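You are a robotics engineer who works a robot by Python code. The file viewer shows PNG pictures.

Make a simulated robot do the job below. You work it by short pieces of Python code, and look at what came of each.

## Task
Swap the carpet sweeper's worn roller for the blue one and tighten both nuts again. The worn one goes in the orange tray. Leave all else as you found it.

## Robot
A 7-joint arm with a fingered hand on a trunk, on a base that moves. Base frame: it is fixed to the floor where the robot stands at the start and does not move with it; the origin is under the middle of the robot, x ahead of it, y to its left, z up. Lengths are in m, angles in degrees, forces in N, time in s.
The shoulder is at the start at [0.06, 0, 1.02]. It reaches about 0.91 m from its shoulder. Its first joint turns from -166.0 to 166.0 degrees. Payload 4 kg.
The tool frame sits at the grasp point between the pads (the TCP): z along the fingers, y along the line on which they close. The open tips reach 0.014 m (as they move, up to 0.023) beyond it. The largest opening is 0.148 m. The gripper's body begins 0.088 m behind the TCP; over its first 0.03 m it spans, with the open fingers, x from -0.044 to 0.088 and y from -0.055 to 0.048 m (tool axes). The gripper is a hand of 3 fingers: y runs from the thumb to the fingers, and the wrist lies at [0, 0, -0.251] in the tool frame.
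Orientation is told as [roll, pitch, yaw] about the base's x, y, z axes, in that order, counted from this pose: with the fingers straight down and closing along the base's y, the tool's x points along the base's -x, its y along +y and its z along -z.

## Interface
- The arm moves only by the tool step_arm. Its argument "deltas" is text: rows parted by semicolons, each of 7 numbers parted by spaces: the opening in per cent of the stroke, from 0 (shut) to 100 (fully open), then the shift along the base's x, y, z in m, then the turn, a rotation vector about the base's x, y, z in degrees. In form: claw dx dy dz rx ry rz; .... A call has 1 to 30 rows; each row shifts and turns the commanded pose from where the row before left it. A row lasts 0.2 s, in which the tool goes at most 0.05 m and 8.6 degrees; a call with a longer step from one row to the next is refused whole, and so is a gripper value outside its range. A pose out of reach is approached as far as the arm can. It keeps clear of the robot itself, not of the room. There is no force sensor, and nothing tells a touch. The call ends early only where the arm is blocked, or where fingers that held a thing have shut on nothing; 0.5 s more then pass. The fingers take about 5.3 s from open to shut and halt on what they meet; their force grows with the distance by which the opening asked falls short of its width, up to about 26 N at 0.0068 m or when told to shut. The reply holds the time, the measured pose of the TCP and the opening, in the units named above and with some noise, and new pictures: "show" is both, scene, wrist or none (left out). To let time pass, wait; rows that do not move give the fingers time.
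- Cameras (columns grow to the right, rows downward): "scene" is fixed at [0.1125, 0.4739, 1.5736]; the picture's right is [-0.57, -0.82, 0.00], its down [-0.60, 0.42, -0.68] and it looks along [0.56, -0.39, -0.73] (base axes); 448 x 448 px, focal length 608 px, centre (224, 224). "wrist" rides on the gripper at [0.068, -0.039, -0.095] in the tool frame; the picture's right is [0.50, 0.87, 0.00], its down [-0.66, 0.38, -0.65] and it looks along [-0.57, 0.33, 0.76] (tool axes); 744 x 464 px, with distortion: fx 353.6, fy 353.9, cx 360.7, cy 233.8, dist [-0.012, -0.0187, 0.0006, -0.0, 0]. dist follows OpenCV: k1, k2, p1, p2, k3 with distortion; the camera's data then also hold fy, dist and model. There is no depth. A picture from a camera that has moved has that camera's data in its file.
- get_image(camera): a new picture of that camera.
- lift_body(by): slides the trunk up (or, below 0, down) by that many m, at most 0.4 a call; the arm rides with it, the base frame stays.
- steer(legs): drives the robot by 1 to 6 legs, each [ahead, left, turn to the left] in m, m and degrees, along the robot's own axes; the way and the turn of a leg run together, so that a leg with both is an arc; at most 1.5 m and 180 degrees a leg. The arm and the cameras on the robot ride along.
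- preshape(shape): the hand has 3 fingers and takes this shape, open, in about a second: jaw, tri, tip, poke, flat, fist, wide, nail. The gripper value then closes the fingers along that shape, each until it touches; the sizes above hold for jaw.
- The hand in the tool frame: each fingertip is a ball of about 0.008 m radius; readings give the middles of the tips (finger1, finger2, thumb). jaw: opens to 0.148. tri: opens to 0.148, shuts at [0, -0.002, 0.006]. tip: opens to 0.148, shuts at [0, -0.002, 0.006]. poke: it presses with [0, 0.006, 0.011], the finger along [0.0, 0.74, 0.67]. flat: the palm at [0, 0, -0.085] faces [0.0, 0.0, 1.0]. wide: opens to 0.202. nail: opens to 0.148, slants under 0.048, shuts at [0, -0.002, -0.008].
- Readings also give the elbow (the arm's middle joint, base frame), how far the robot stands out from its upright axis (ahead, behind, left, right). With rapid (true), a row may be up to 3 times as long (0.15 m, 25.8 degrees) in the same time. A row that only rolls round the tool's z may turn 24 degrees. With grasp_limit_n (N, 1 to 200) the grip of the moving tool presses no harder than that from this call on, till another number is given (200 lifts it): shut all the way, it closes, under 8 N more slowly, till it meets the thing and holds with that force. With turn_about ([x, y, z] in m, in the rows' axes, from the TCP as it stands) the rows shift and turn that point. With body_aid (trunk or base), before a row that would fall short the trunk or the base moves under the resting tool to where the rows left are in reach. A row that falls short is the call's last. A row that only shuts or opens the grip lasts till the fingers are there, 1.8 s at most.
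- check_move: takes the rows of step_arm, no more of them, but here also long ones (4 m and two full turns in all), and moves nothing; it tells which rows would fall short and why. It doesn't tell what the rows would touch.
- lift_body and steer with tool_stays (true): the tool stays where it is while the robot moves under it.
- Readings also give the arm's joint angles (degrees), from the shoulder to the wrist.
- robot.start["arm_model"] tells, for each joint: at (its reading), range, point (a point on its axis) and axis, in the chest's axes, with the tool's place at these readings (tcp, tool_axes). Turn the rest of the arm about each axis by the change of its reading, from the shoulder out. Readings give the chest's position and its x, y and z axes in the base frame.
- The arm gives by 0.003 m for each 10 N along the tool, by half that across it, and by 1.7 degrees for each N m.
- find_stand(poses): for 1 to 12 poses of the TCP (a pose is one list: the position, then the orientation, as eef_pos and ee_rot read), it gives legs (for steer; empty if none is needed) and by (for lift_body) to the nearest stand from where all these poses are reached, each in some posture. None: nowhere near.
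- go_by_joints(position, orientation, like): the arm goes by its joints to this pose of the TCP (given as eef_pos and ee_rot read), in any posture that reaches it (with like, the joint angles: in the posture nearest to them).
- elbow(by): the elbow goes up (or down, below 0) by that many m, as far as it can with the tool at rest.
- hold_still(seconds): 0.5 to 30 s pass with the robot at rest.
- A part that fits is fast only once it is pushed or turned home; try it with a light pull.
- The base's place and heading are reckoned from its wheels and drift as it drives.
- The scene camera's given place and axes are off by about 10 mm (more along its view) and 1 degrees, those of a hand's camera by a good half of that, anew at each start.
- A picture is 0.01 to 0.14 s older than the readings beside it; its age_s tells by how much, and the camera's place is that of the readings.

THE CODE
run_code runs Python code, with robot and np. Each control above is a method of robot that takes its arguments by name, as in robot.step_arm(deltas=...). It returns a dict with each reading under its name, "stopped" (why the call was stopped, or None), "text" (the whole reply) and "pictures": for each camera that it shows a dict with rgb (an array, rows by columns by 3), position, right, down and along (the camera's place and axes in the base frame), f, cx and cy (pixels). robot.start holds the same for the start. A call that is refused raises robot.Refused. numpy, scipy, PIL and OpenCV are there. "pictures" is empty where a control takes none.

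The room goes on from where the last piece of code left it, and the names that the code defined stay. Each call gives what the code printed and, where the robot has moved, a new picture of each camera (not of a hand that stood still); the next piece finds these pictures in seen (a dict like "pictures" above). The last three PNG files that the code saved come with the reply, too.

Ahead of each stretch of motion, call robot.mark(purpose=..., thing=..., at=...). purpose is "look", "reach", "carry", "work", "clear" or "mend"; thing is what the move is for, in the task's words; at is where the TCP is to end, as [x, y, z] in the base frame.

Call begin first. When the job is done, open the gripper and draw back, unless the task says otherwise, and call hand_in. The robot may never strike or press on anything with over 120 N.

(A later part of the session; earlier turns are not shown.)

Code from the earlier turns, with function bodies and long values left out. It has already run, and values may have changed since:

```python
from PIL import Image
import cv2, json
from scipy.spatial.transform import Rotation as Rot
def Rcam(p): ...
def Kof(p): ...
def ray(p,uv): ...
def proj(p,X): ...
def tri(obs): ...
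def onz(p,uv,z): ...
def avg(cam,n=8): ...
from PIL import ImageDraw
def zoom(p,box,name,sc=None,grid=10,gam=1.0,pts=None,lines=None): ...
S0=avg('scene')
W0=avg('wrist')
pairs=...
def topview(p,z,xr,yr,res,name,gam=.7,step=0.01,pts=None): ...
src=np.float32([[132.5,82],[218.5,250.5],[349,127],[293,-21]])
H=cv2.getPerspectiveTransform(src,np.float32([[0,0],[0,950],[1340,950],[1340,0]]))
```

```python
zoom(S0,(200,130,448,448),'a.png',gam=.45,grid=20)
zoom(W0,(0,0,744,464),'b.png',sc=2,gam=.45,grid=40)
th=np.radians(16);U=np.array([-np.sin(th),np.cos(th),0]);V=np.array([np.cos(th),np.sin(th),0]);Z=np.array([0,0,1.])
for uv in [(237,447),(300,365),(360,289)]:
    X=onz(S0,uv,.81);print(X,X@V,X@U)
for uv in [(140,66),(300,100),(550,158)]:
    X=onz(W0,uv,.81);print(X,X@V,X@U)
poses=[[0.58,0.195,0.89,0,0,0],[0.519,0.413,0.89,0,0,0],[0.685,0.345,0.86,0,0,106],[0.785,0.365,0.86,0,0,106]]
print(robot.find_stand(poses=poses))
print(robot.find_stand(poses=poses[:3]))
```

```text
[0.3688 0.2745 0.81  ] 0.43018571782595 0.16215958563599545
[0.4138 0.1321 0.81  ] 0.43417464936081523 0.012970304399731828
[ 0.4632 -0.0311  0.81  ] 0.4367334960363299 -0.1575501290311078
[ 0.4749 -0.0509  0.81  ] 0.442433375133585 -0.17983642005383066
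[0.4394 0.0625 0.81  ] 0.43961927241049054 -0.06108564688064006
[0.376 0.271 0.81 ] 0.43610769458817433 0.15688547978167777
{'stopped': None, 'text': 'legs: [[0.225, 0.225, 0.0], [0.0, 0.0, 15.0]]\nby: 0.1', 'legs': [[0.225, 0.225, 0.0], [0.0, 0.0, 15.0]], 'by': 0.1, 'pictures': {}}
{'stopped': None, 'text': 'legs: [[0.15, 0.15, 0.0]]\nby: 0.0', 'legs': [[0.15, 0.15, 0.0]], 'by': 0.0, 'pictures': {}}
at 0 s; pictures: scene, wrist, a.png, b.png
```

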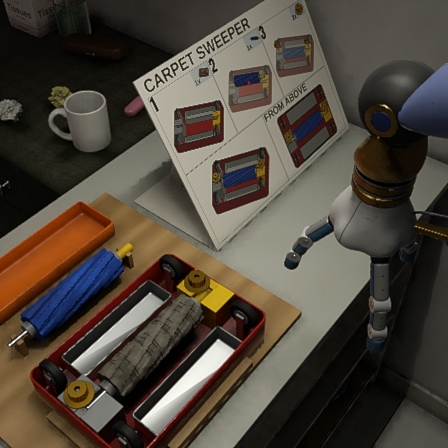

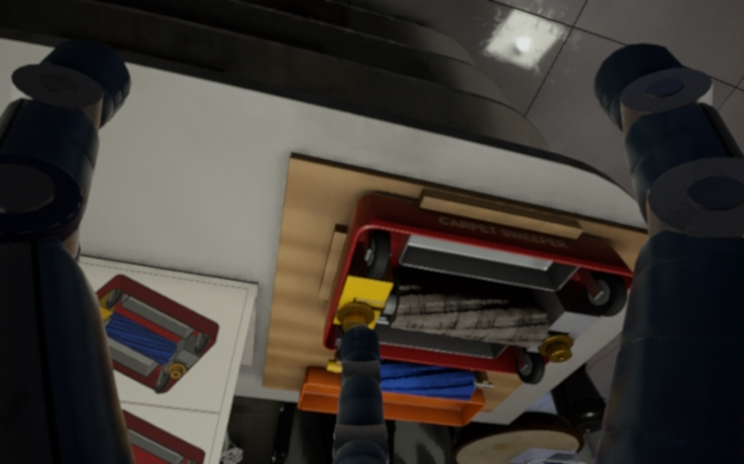

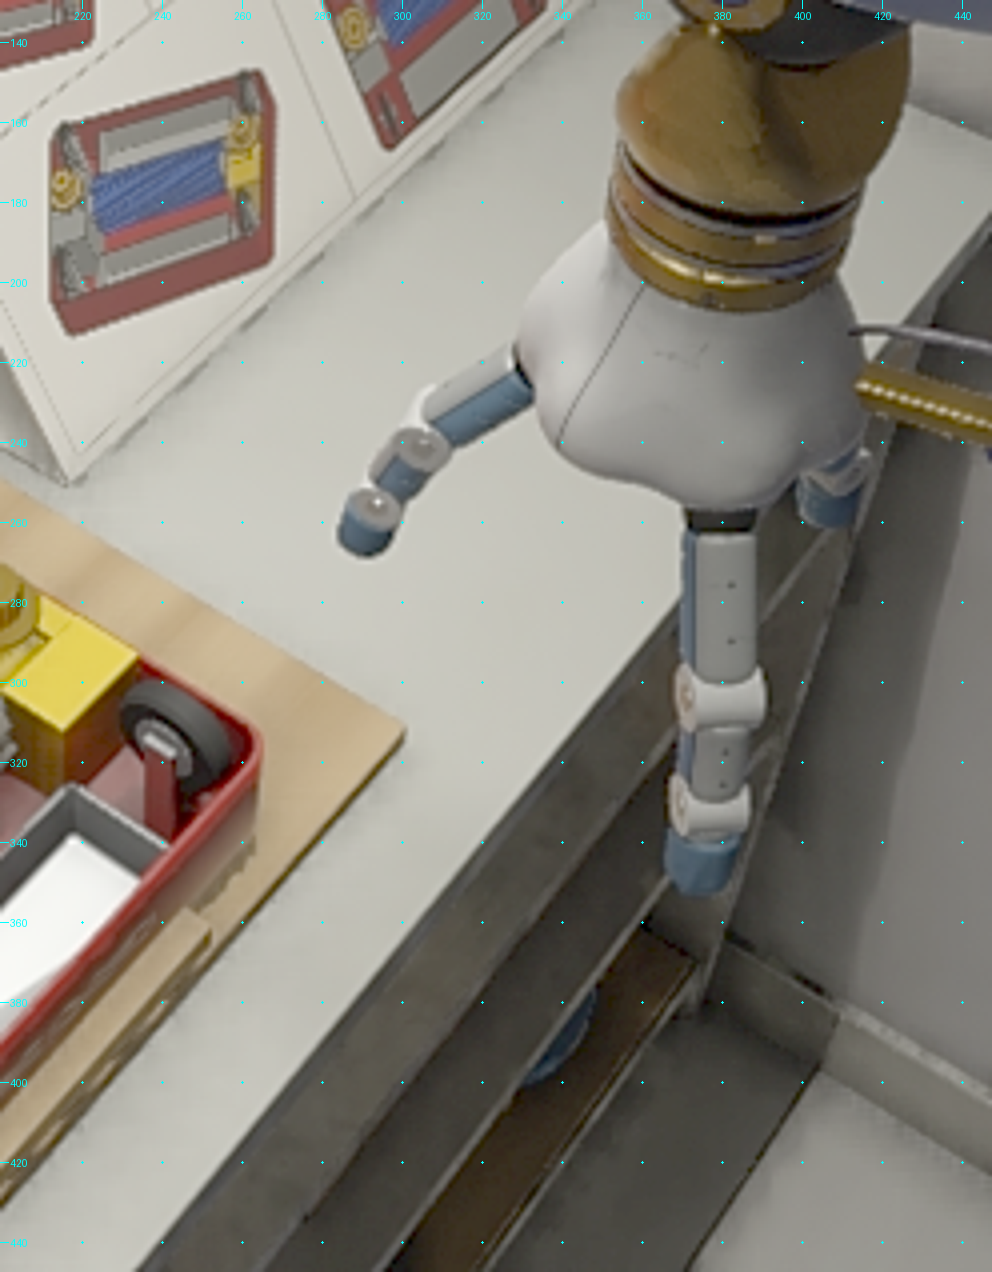

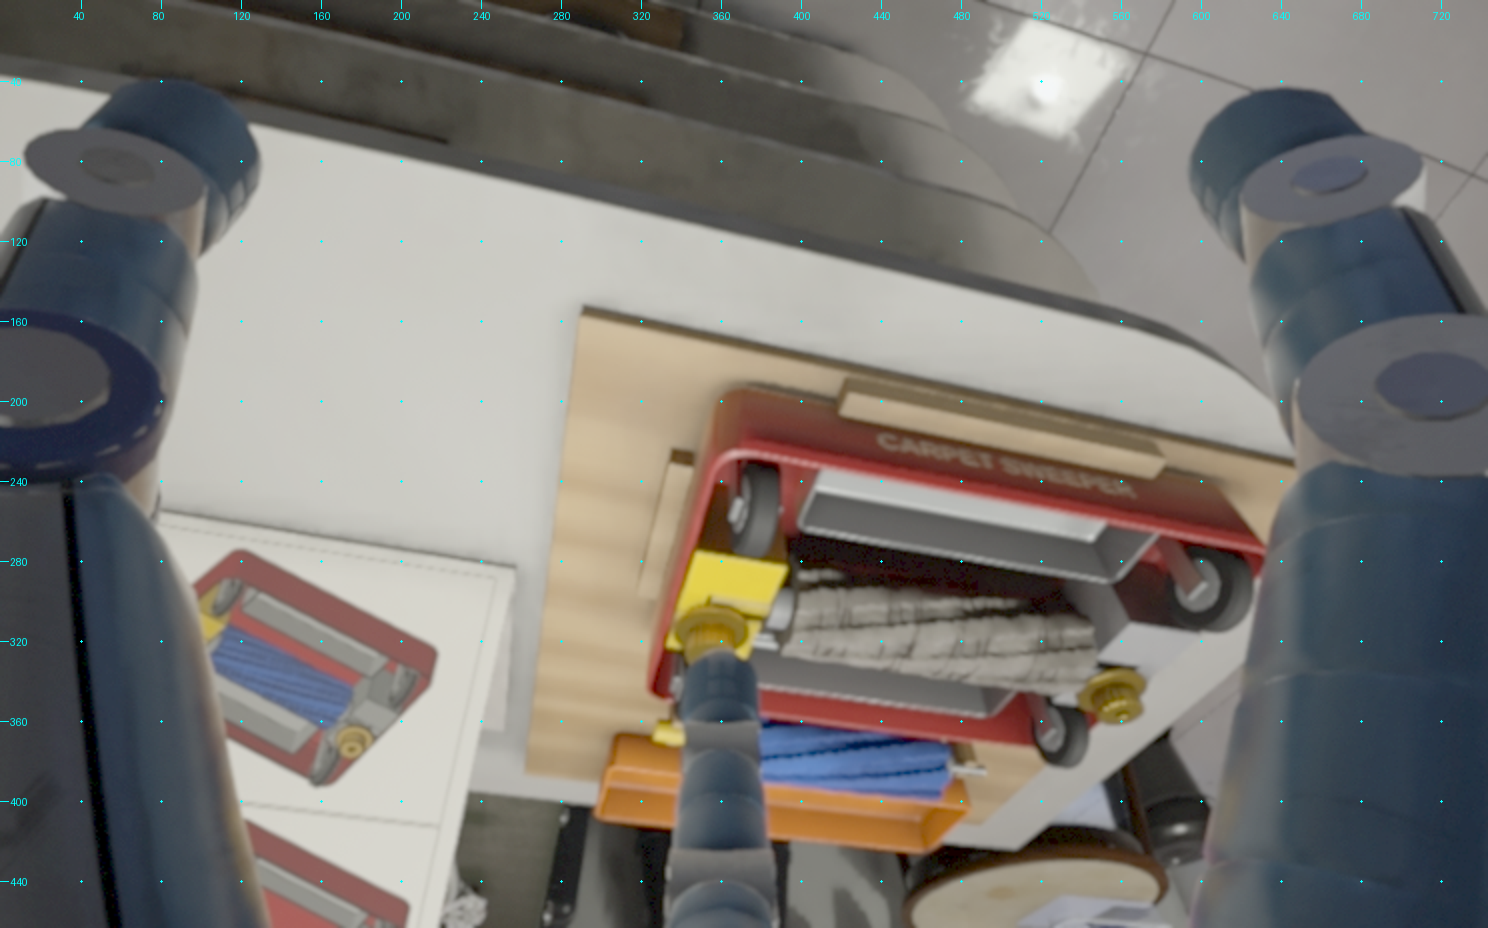

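```python
c0=onz(S0,(218.5,250.5),.812);print('card bl',c0,c0@U,c0@V)
o,v=ray(S0,(132.5,82));c1=o+v*((c0-o)@U)/(v@U);print('card tl',c1,c1@V)
robot.mark(purpose='reach',thing='nut on the grey block',at=[0.43,0.30,0.99])
r=robot.steer(legs=[[0.086,0.094,15.7]])
print(r['text'])
S1=avg('scene');W1=avg('wrist')
print({k:v for k,v in S1.items() if k!='rgb'});print({k:v for k,v in W1.items() if k!='rgb'})
zoom(W1,(0,0,744,464),'b.png',sc=2,gam=.7,grid=40)
```

```text
card bl [0.6542 0.1065 0.812 ] -0.07797260298061602 0.6581669861819092
card tl [0.8076 0.1505 1.0706] 0.8178174636664175
time_s: 1.7
eef_pos: [0.4312, 0.3009, 0.9894]
ee_rot: [-0.1, 0.0, 15.7]
gripper_width: 0.1481
shape: jaw
fingertips: [[0.0704, 0.0407, 0.0064], [-0.0708, 0.0409, 0.0056], [0.0001, -0.0819, 0.0055]]
joint angles: [-15.9, 1.2, -0.8, 115.7, 0.0, 63.1, -74.9]
elbow: [0.1667, 0.1447, 1.355]
trunk travel left (down, up): [-0.455, 0.135]
robot x, y, heading: [0.0707, 0.1044, 15.9]
stands out: [0.479, 0.327, 0.339, 0.321]
chest position: [0.0726, 0.1055, 1.0195]
chest axes: [[0.9622, 0.2724, 0.0001], [-0.2724, 0.9622, 0.0], [-0.0001, -0.0001, 1.0]]
{'position': array([0.1125, 0.4739, 1.5736]), 'right': array([-0.5728, -0.8197,  0.    ]), 'down': array([-0.5978,  0.4178, -0.6842]), 'along': array([ 0.5608, -0.3919, -0.7293]), 'f': 607.5, 'cx': 224.0, 'cy': 224.0, 'age_s': 0.034}
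{'position': array([0.3749, 0.2449, 1.087 ]), 'right': array([-0.7163,  0.6978, -0.0023]), 'down': array([0.527 , 0.5432, 0.6537]), 'along': array([ 0.4574,  0.4669, -0.7568]), 'f': 353.6, 'cx': 360.7, 'cy': 233.8, 'fy': 353.9, 'dist': array([-0.012 , -0.0187,  0.0006, -0.    ,  0.    ]), 'model': 'radial', 'age_s': 0.025}
at 2 s; pictures: scene, wrist, b.png
```

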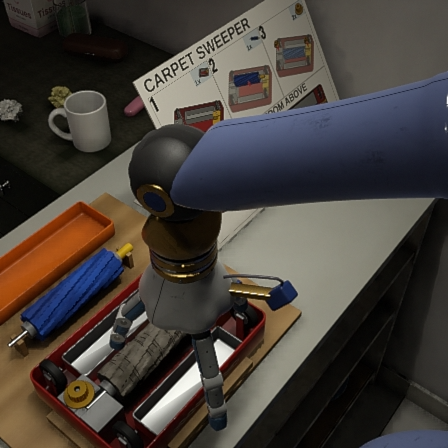

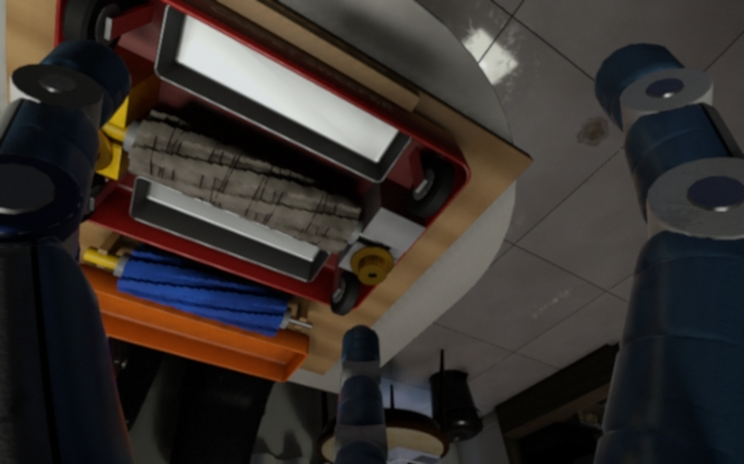

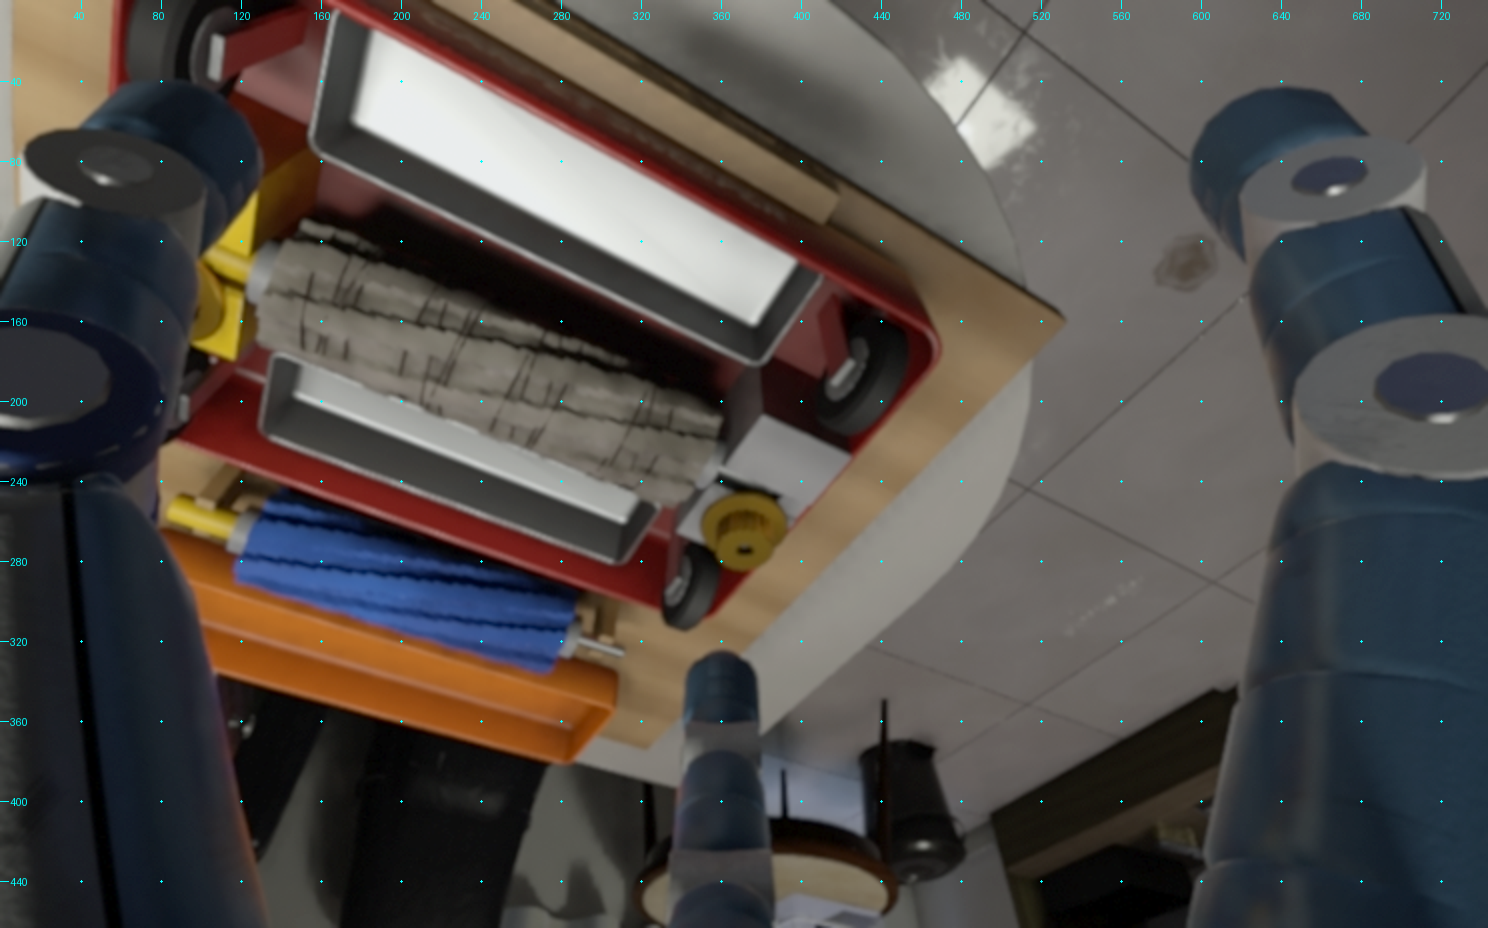

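```python
AM=robot.start['arm_model']
R0=np.diag([-1.,1,-1])
def Rof(rpy): return Rot.from_euler('xyz',rpy,degrees=True).as_matrix()@R0
def fk(r):
    q=np.array(r['joint angles'])-np.array(AM['at']);p=np.array(AM['tcp']);R=np.array(AM['tool_axes']).T
    for i in range(6,-1,-1):
        a=np.array(AM['axis'][i]);a/=np.linalg.norm(a);o=np.array(AM['point'][i]);M=Rot.from_rotvec(a*np.radians(q[i])).as_matrix()
        p=o+M@(p-o);R=M@R
    C=np.array(r['chest axes']).T
    return np.array(r['chest position'])+C@p,C@R
print(fk(robot.start)[0],fk(r)[0])
class St: pass
st=St();st.p=np.array([0.4298,0.3008,0.9908]);st.R=Rof([0,0,15.8]);st.g=100;st.r=r
LOG=[]
def rpy(R): return Rot.from_matrix(R@R0).as_euler('xyz',degrees=True)
def report(r):
    f,Rf=fk(r)
    print('t',r['time_s'],'stop',r['stopped'],'| cmd',st.p,rpy(st.R).round(1),'| meas',r['eef_pos'],r['ee_rot'],'| fk',f,rpy(Rf).round(1))
    print('   w',r['gripper_width'],'tips',r['fingertips'],'q',r['joint angles'],'chest',r['chest position'])
def send(poses,show='none',quiet=False,**kw):
    # poses: list of (g,p,R)
    for i in range(0,len(poses),30):
        rows=[];p,R=st.p,st.R
        for g,pn,Rn in poses[i:i+30]:
            d=pn-p;w=Rot.from_matrix(Rn@R.T).as_rotvec(degrees=True)
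            rows.append('%.2f %.6f %.6f %.6f %.4f %.4f %.4f'%(g,*d,*w));p,R=pn,Rn
        r=robot.step_arm(deltas='; '.join(rows),show=show,**kw)
        st.p,st.R,st.g,st.r=np.array(p),np.array(R),g,r
        LOG.append((st.p.copy(),st.R.copy(),g,{k:v for k,v in r.items() if k!='pictures'}))
        if r['stopped']: print('STOPPED',r['text']);report(r);raise RuntimeError('stopped')
    if not quiet: report(r)
    return r
def seg(a,b,v=0.035,w=8.4,n=None):
    g0,p0,Ra=a;g1,p1,Rb=b
    rv=Rot.from_matrix(Rb@Ra.T).as_rotvec()
    if n is None:n=max(1,int(np.ceil(max(np.linalg.norm(np.array(p1)-p0)/v,np.degrees(np.linalg.norm(rv))/w)-1e-9)))
    return [(g1,p0+(np.array(p1)-p0)*k/n,Rot.from_rotvec(rv*k/n).as_matrix()@Ra) for k in range(1,n+1)]
def cur(): return (st.g,st.p,st.R)
def go(p=None,yaw=None,g=None,R=None,v=0.035,n=None,**kw):
    Rn=R if R is not None else (st.R if yaw is None else Rof([0,0,yaw]))
    return send(seg(cur(),(st.g if g is None else g,st.p if p is None else np.array(p,float),Rn),v=v,n=n),**kw)
VIEWS={}
def snap(name,n=4):
    p=avg('wrist',n);p['cmd_p']=st.p.copy();p['cmd_R']=st.R.copy();p['r']={k:v for k,v in st.r.items() if k!='pictures'};p['scene']=avg('scene',n);VIEWS[name]=p;return p
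W0['r']=robot.start;W1['r']=r;W1['cmd_p']=st.p.copy();W1['cmd_R']=st.R.copy();W1['scene']=S1;VIEWS['W1']=W1
robot.mark(purpose='reach',thing='nut on the grey block',at=[0.519,0.413,0.935])
go([0.475,0.365,0.985],-59,g=70);W2=snap('W2')
go([0.51,0.41,0.97],-134,g=50);W3=snap('W3')
go([0.519,0.413,0.935],-217,g=32);W4=snap('W4')
zoom(W2,(0,0,744,464),'a.png',sc=2,gam=.7,grid=40)
zoom(W3,(0,0,744,464),'b.png',sc=2,gam=.7,grid=40)
zoom(W4,(0,0,744,464),'c.png',sc=2,gam=.7,grid=40)
```

```text
[0.3966 0.091  0.9908] [0.4294 0.3007 0.9911]
t 3.9 stop None | cmd [0.475 0.365 0.985] [  0.   0. -59.] | meas [0.4745, 0.3661, 0.9851] [-0.3, 0.0, -59.2] | fk [0.4735 0.3656 0.9854] [ -0.4   0.  -59.2]
   w 0.1027 tips [[0.0521, 0.03, 0.006], [-0.0517, 0.0295, 0.0061], [-0.0001, -0.0584, 0.0064]] q [-22.4, 13.5, -3.3, 101.3, 0.9, 65.6, 3.8] chest [0.0724, 0.1053, 1.0195]
t 6.1 stop None | cmd [0.51 0.41 0.97] [   0.    0. -134.] | meas [0.5099, 0.4084, 0.9704] [0.0, -0.3, -134.3] | fk [0.5094 0.4086 0.9714] [  -0.1   -0.2 -134.2]
   w 0.0736 tips [[0.0391, 0.0226, 0.0064], [-0.0389, 0.0237, 0.0056], [0.0006, -0.0454, 0.006]] q [-31.5, 23.4, -13.5, 90.2, 5.8, 67.3, 76.8] chest [0.0725, 0.1052, 1.0195]
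t 8.6 stop None | cmd [0.519 0.413 0.935] [  0.   0. 143.] | meas [0.5176, 0.4121, 0.9362] [0.1, -0.1, 142.8] | fk [0.5182 0.4119 0.9352] [ -0.   -0.1 142.8]
   w 0.0484 tips [[0.0274, 0.0155, 0.0052], [-0.0266, 0.0163, 0.0056], [0.0008, -0.0319, 0.0058]] q [-42.0, 28.8, -28.8, 91.7, 15.2, 63.4, 152.3] chest [0.0725, 0.1053, 1.0195]
at 9 s; pictures: scene, wrist, a.png, b.png, c.png
```

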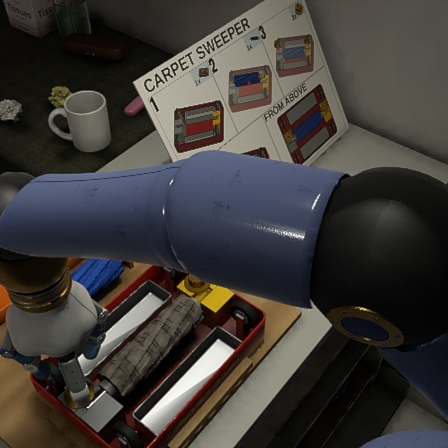

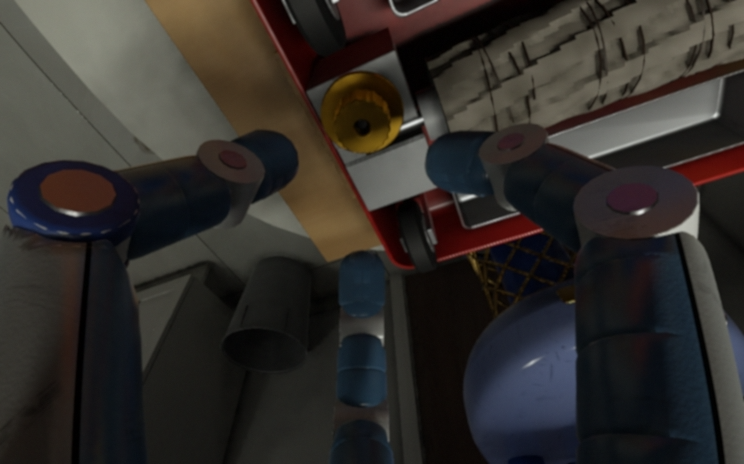

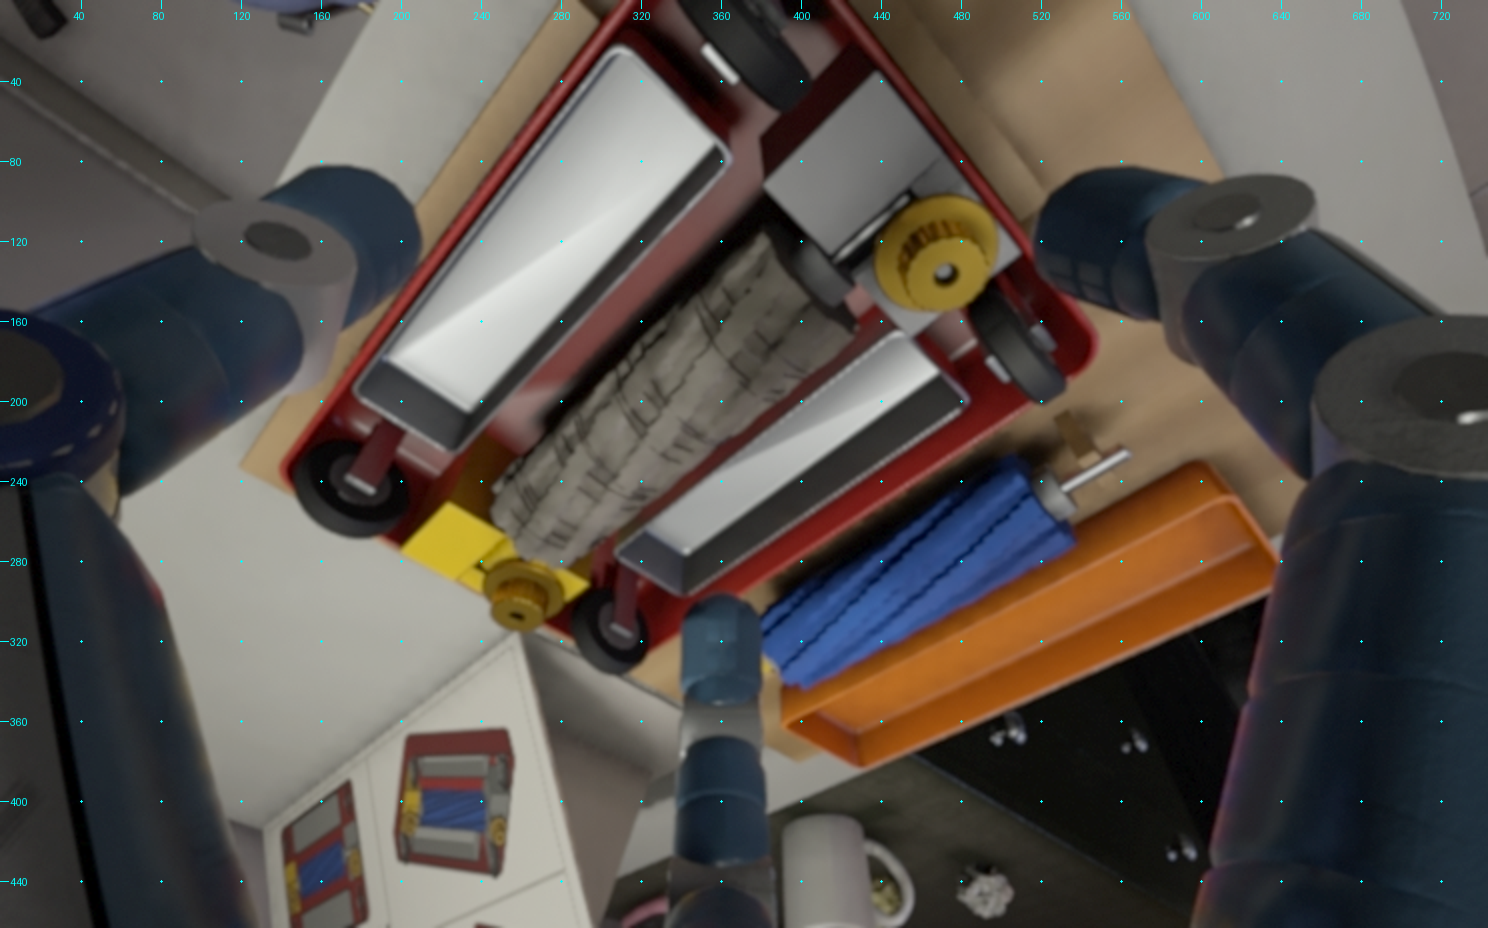

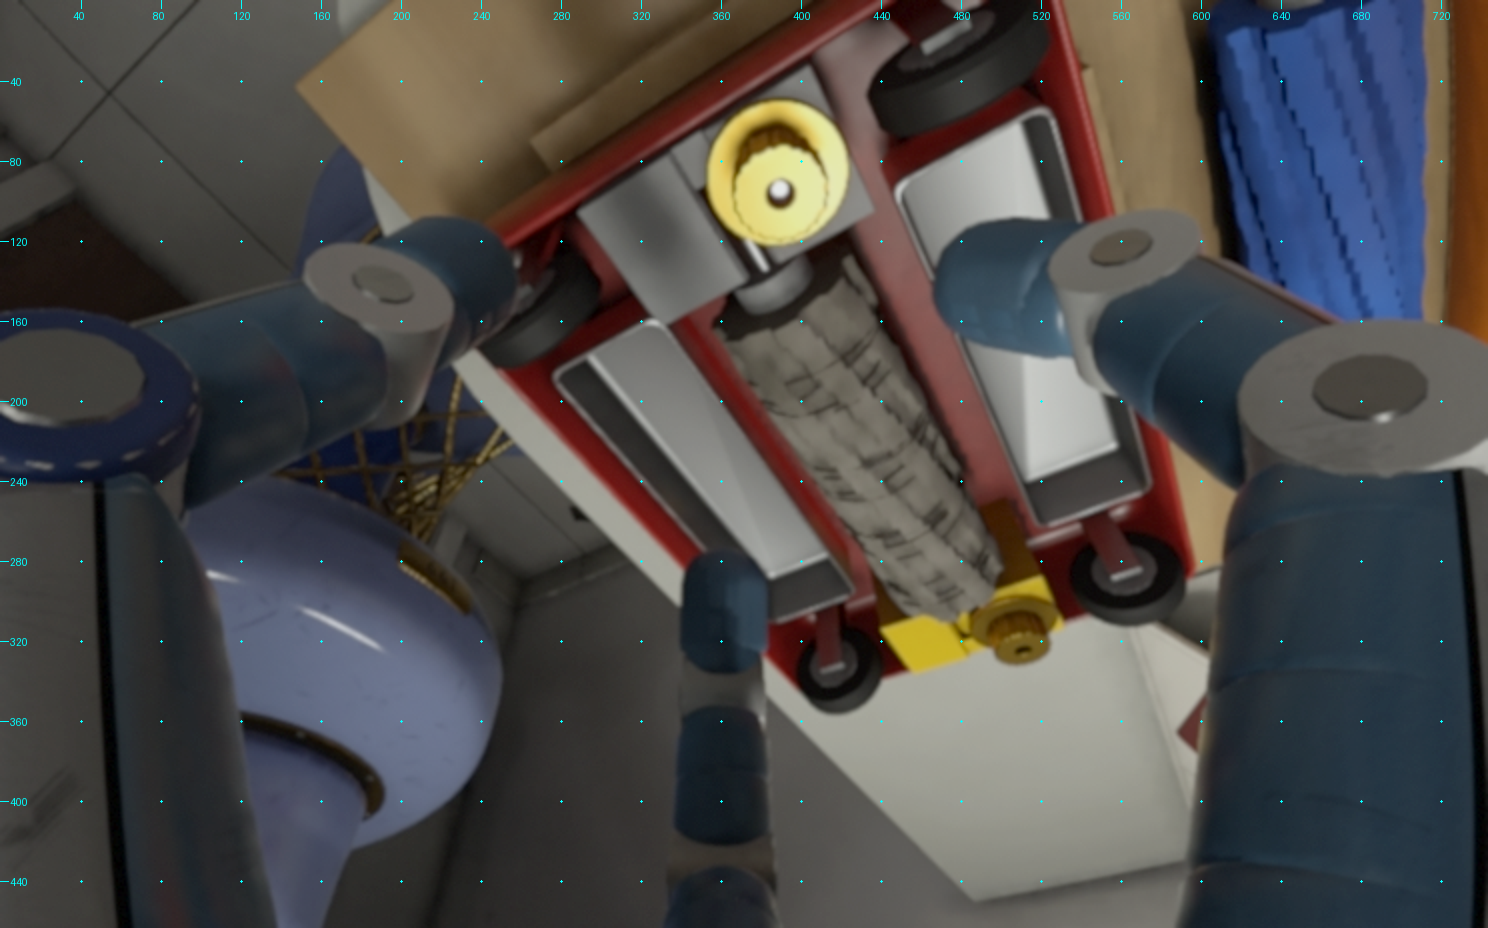

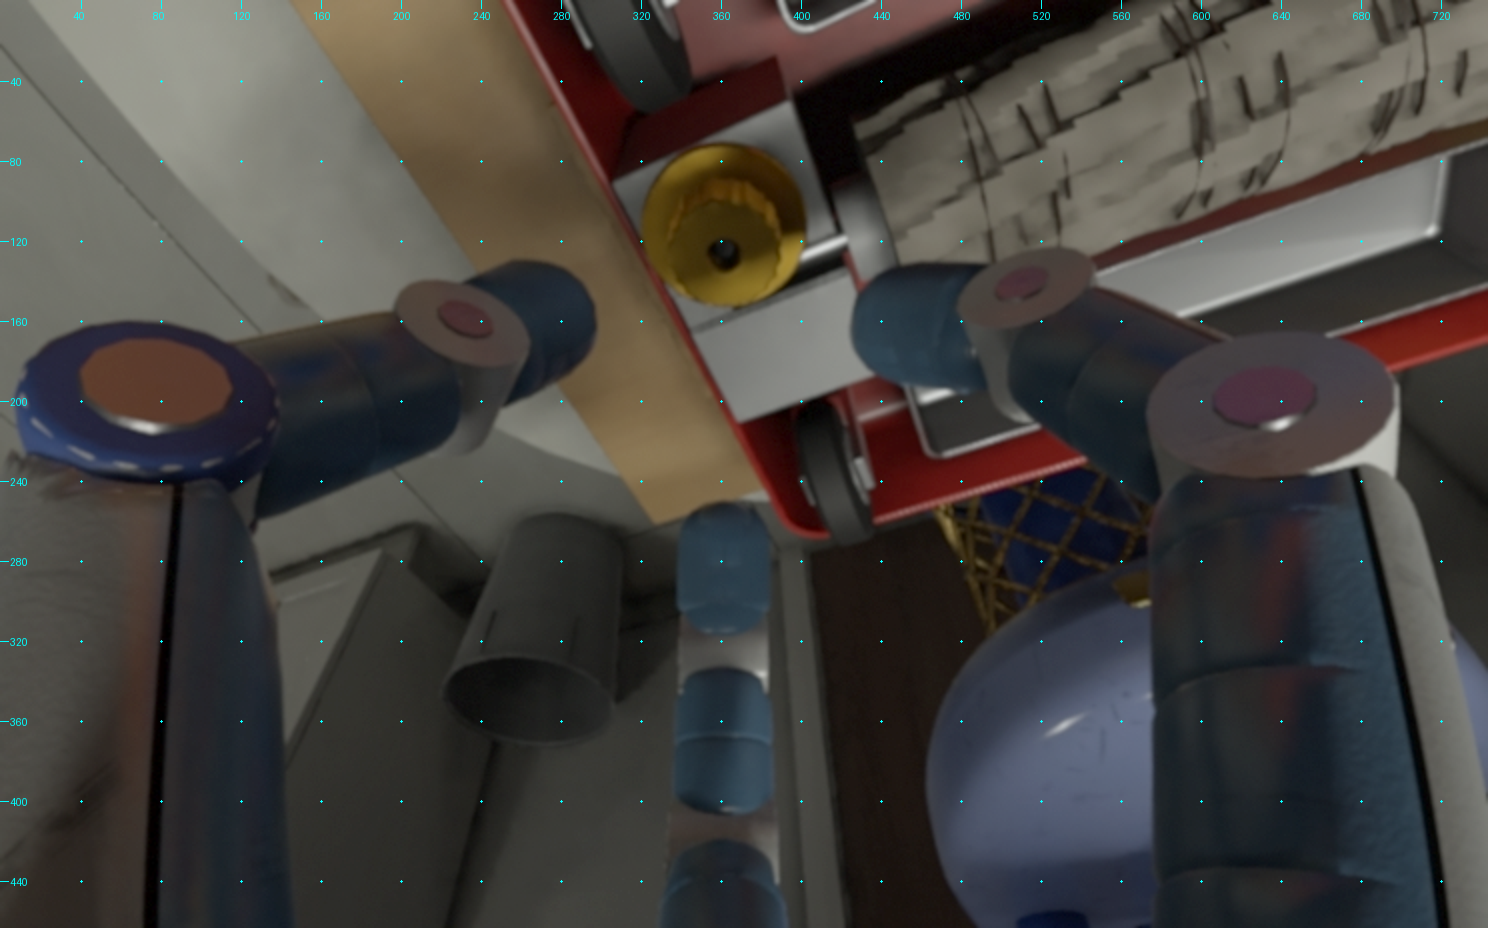

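```python
zoom(W2,(360,20,570,250),'a.png',gam=.7)
zoom(W3,(270,20,460,200),'b.png',gam=.7)
zoom(W4,(280,20,480,270),'c.png',gam=.6)
```

```text
at 9 s; pictures: a.png, b.png, c.png
```

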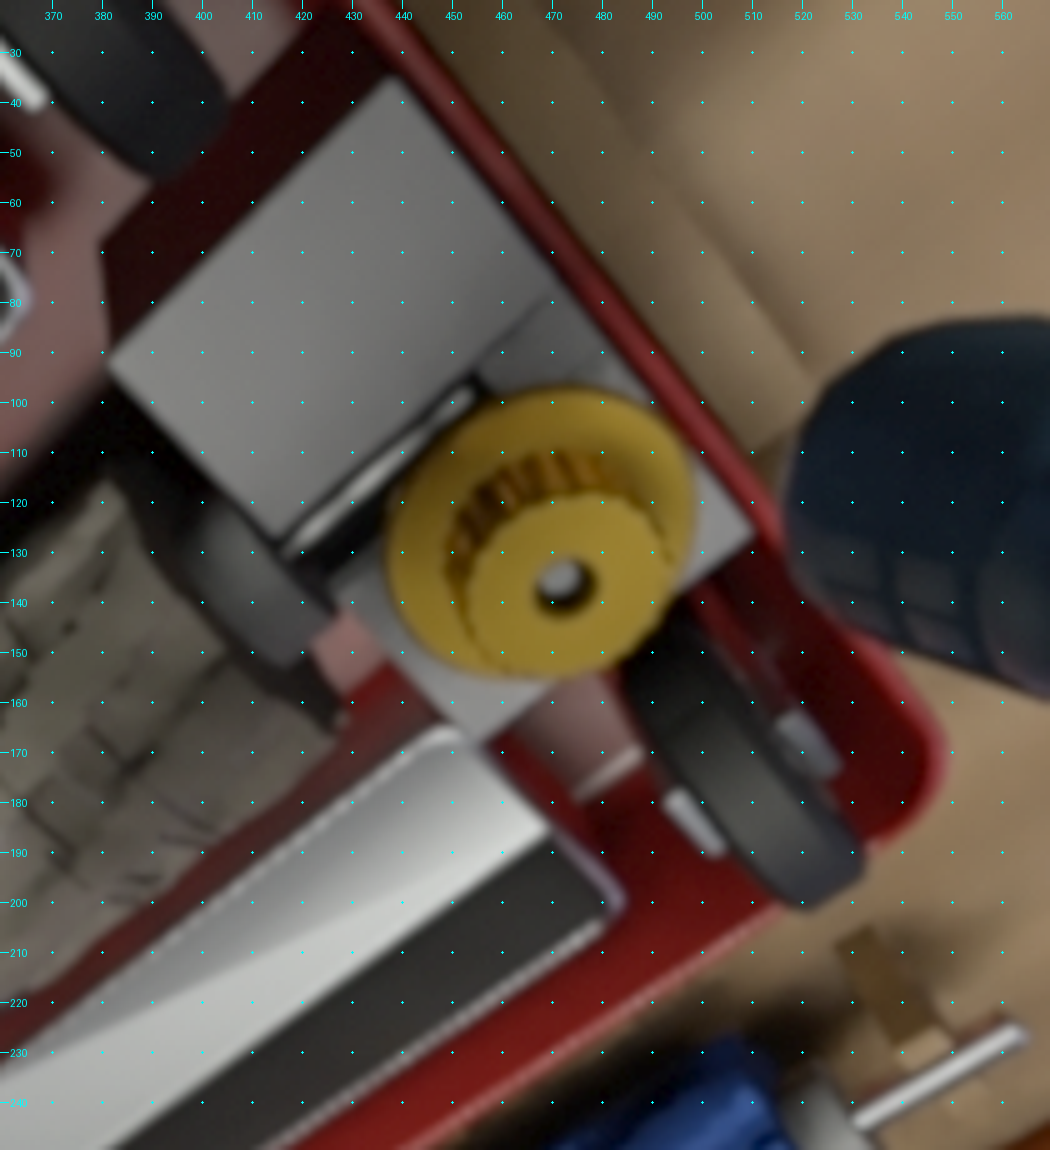

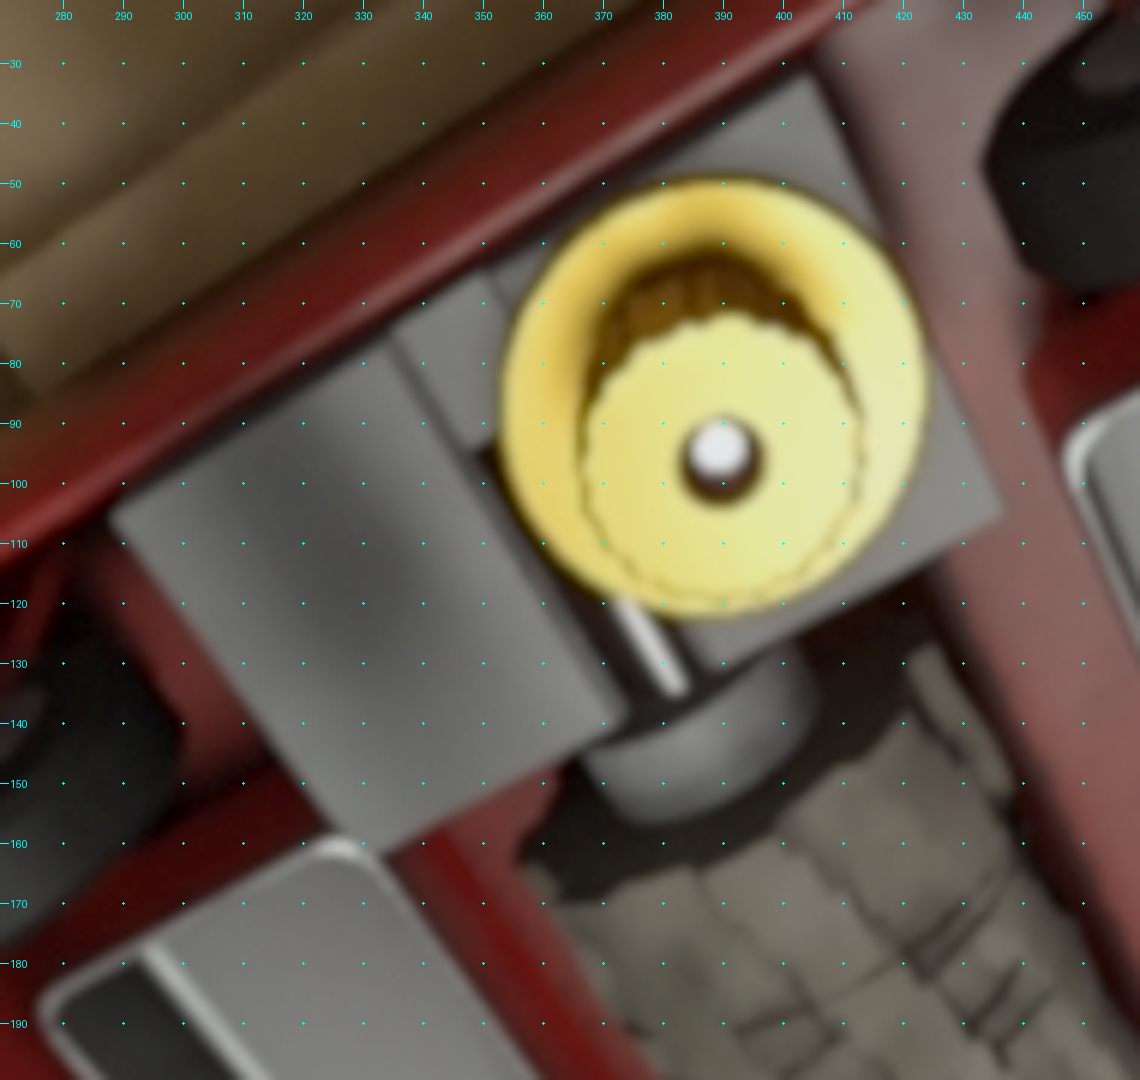

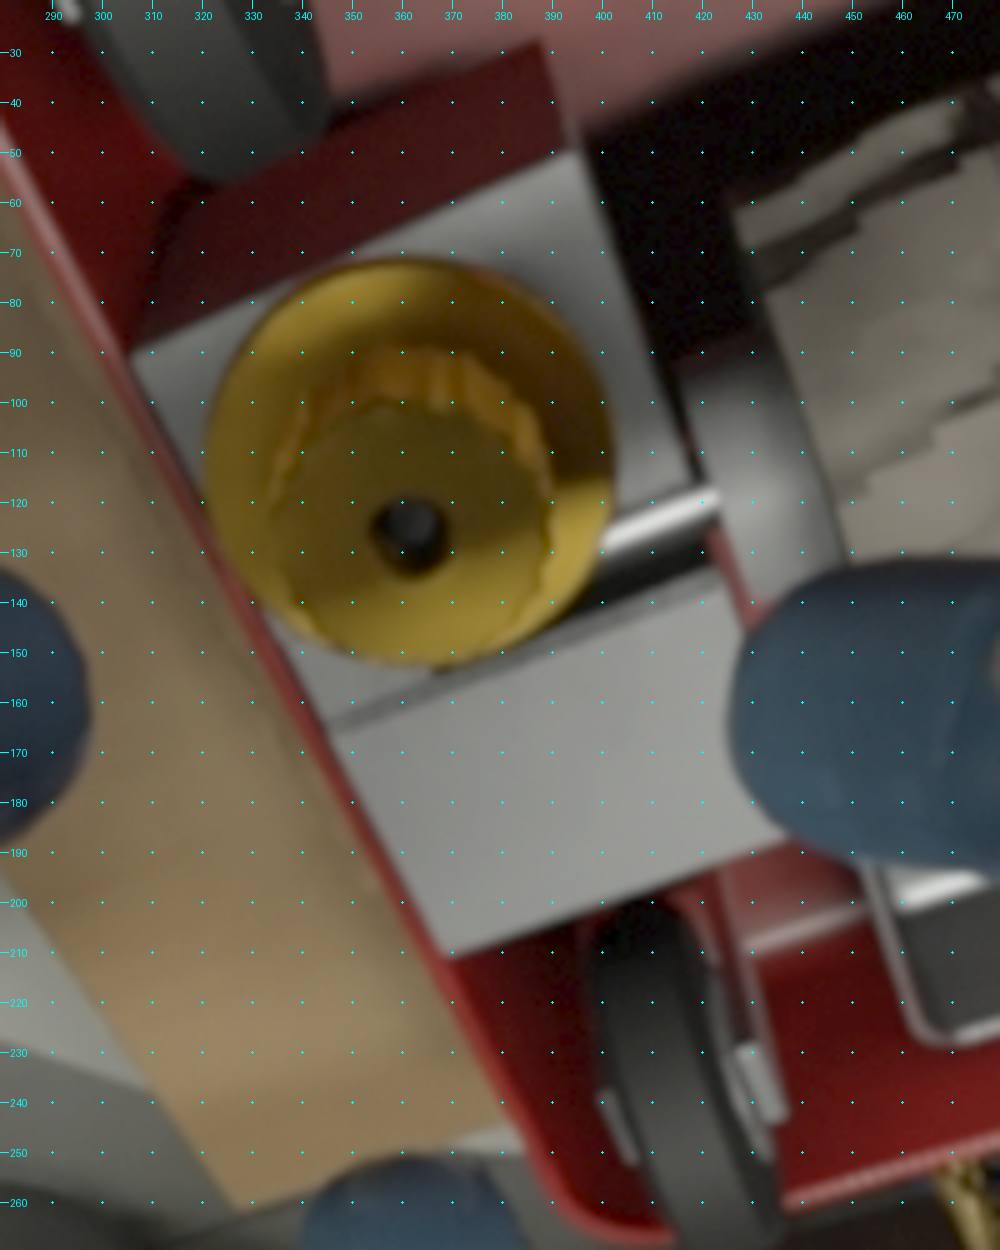

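```python
zoom(W2,(160,180,360,340),'a.png',gam=.7)
zoom(W3,(400,220,600,360),'b.png',gam=.7)
zoom(W1,(270,140,480,390),'c.png',gam=.6)
```

```text
at 9 s; pictures: a.png, b.png, c.png
```

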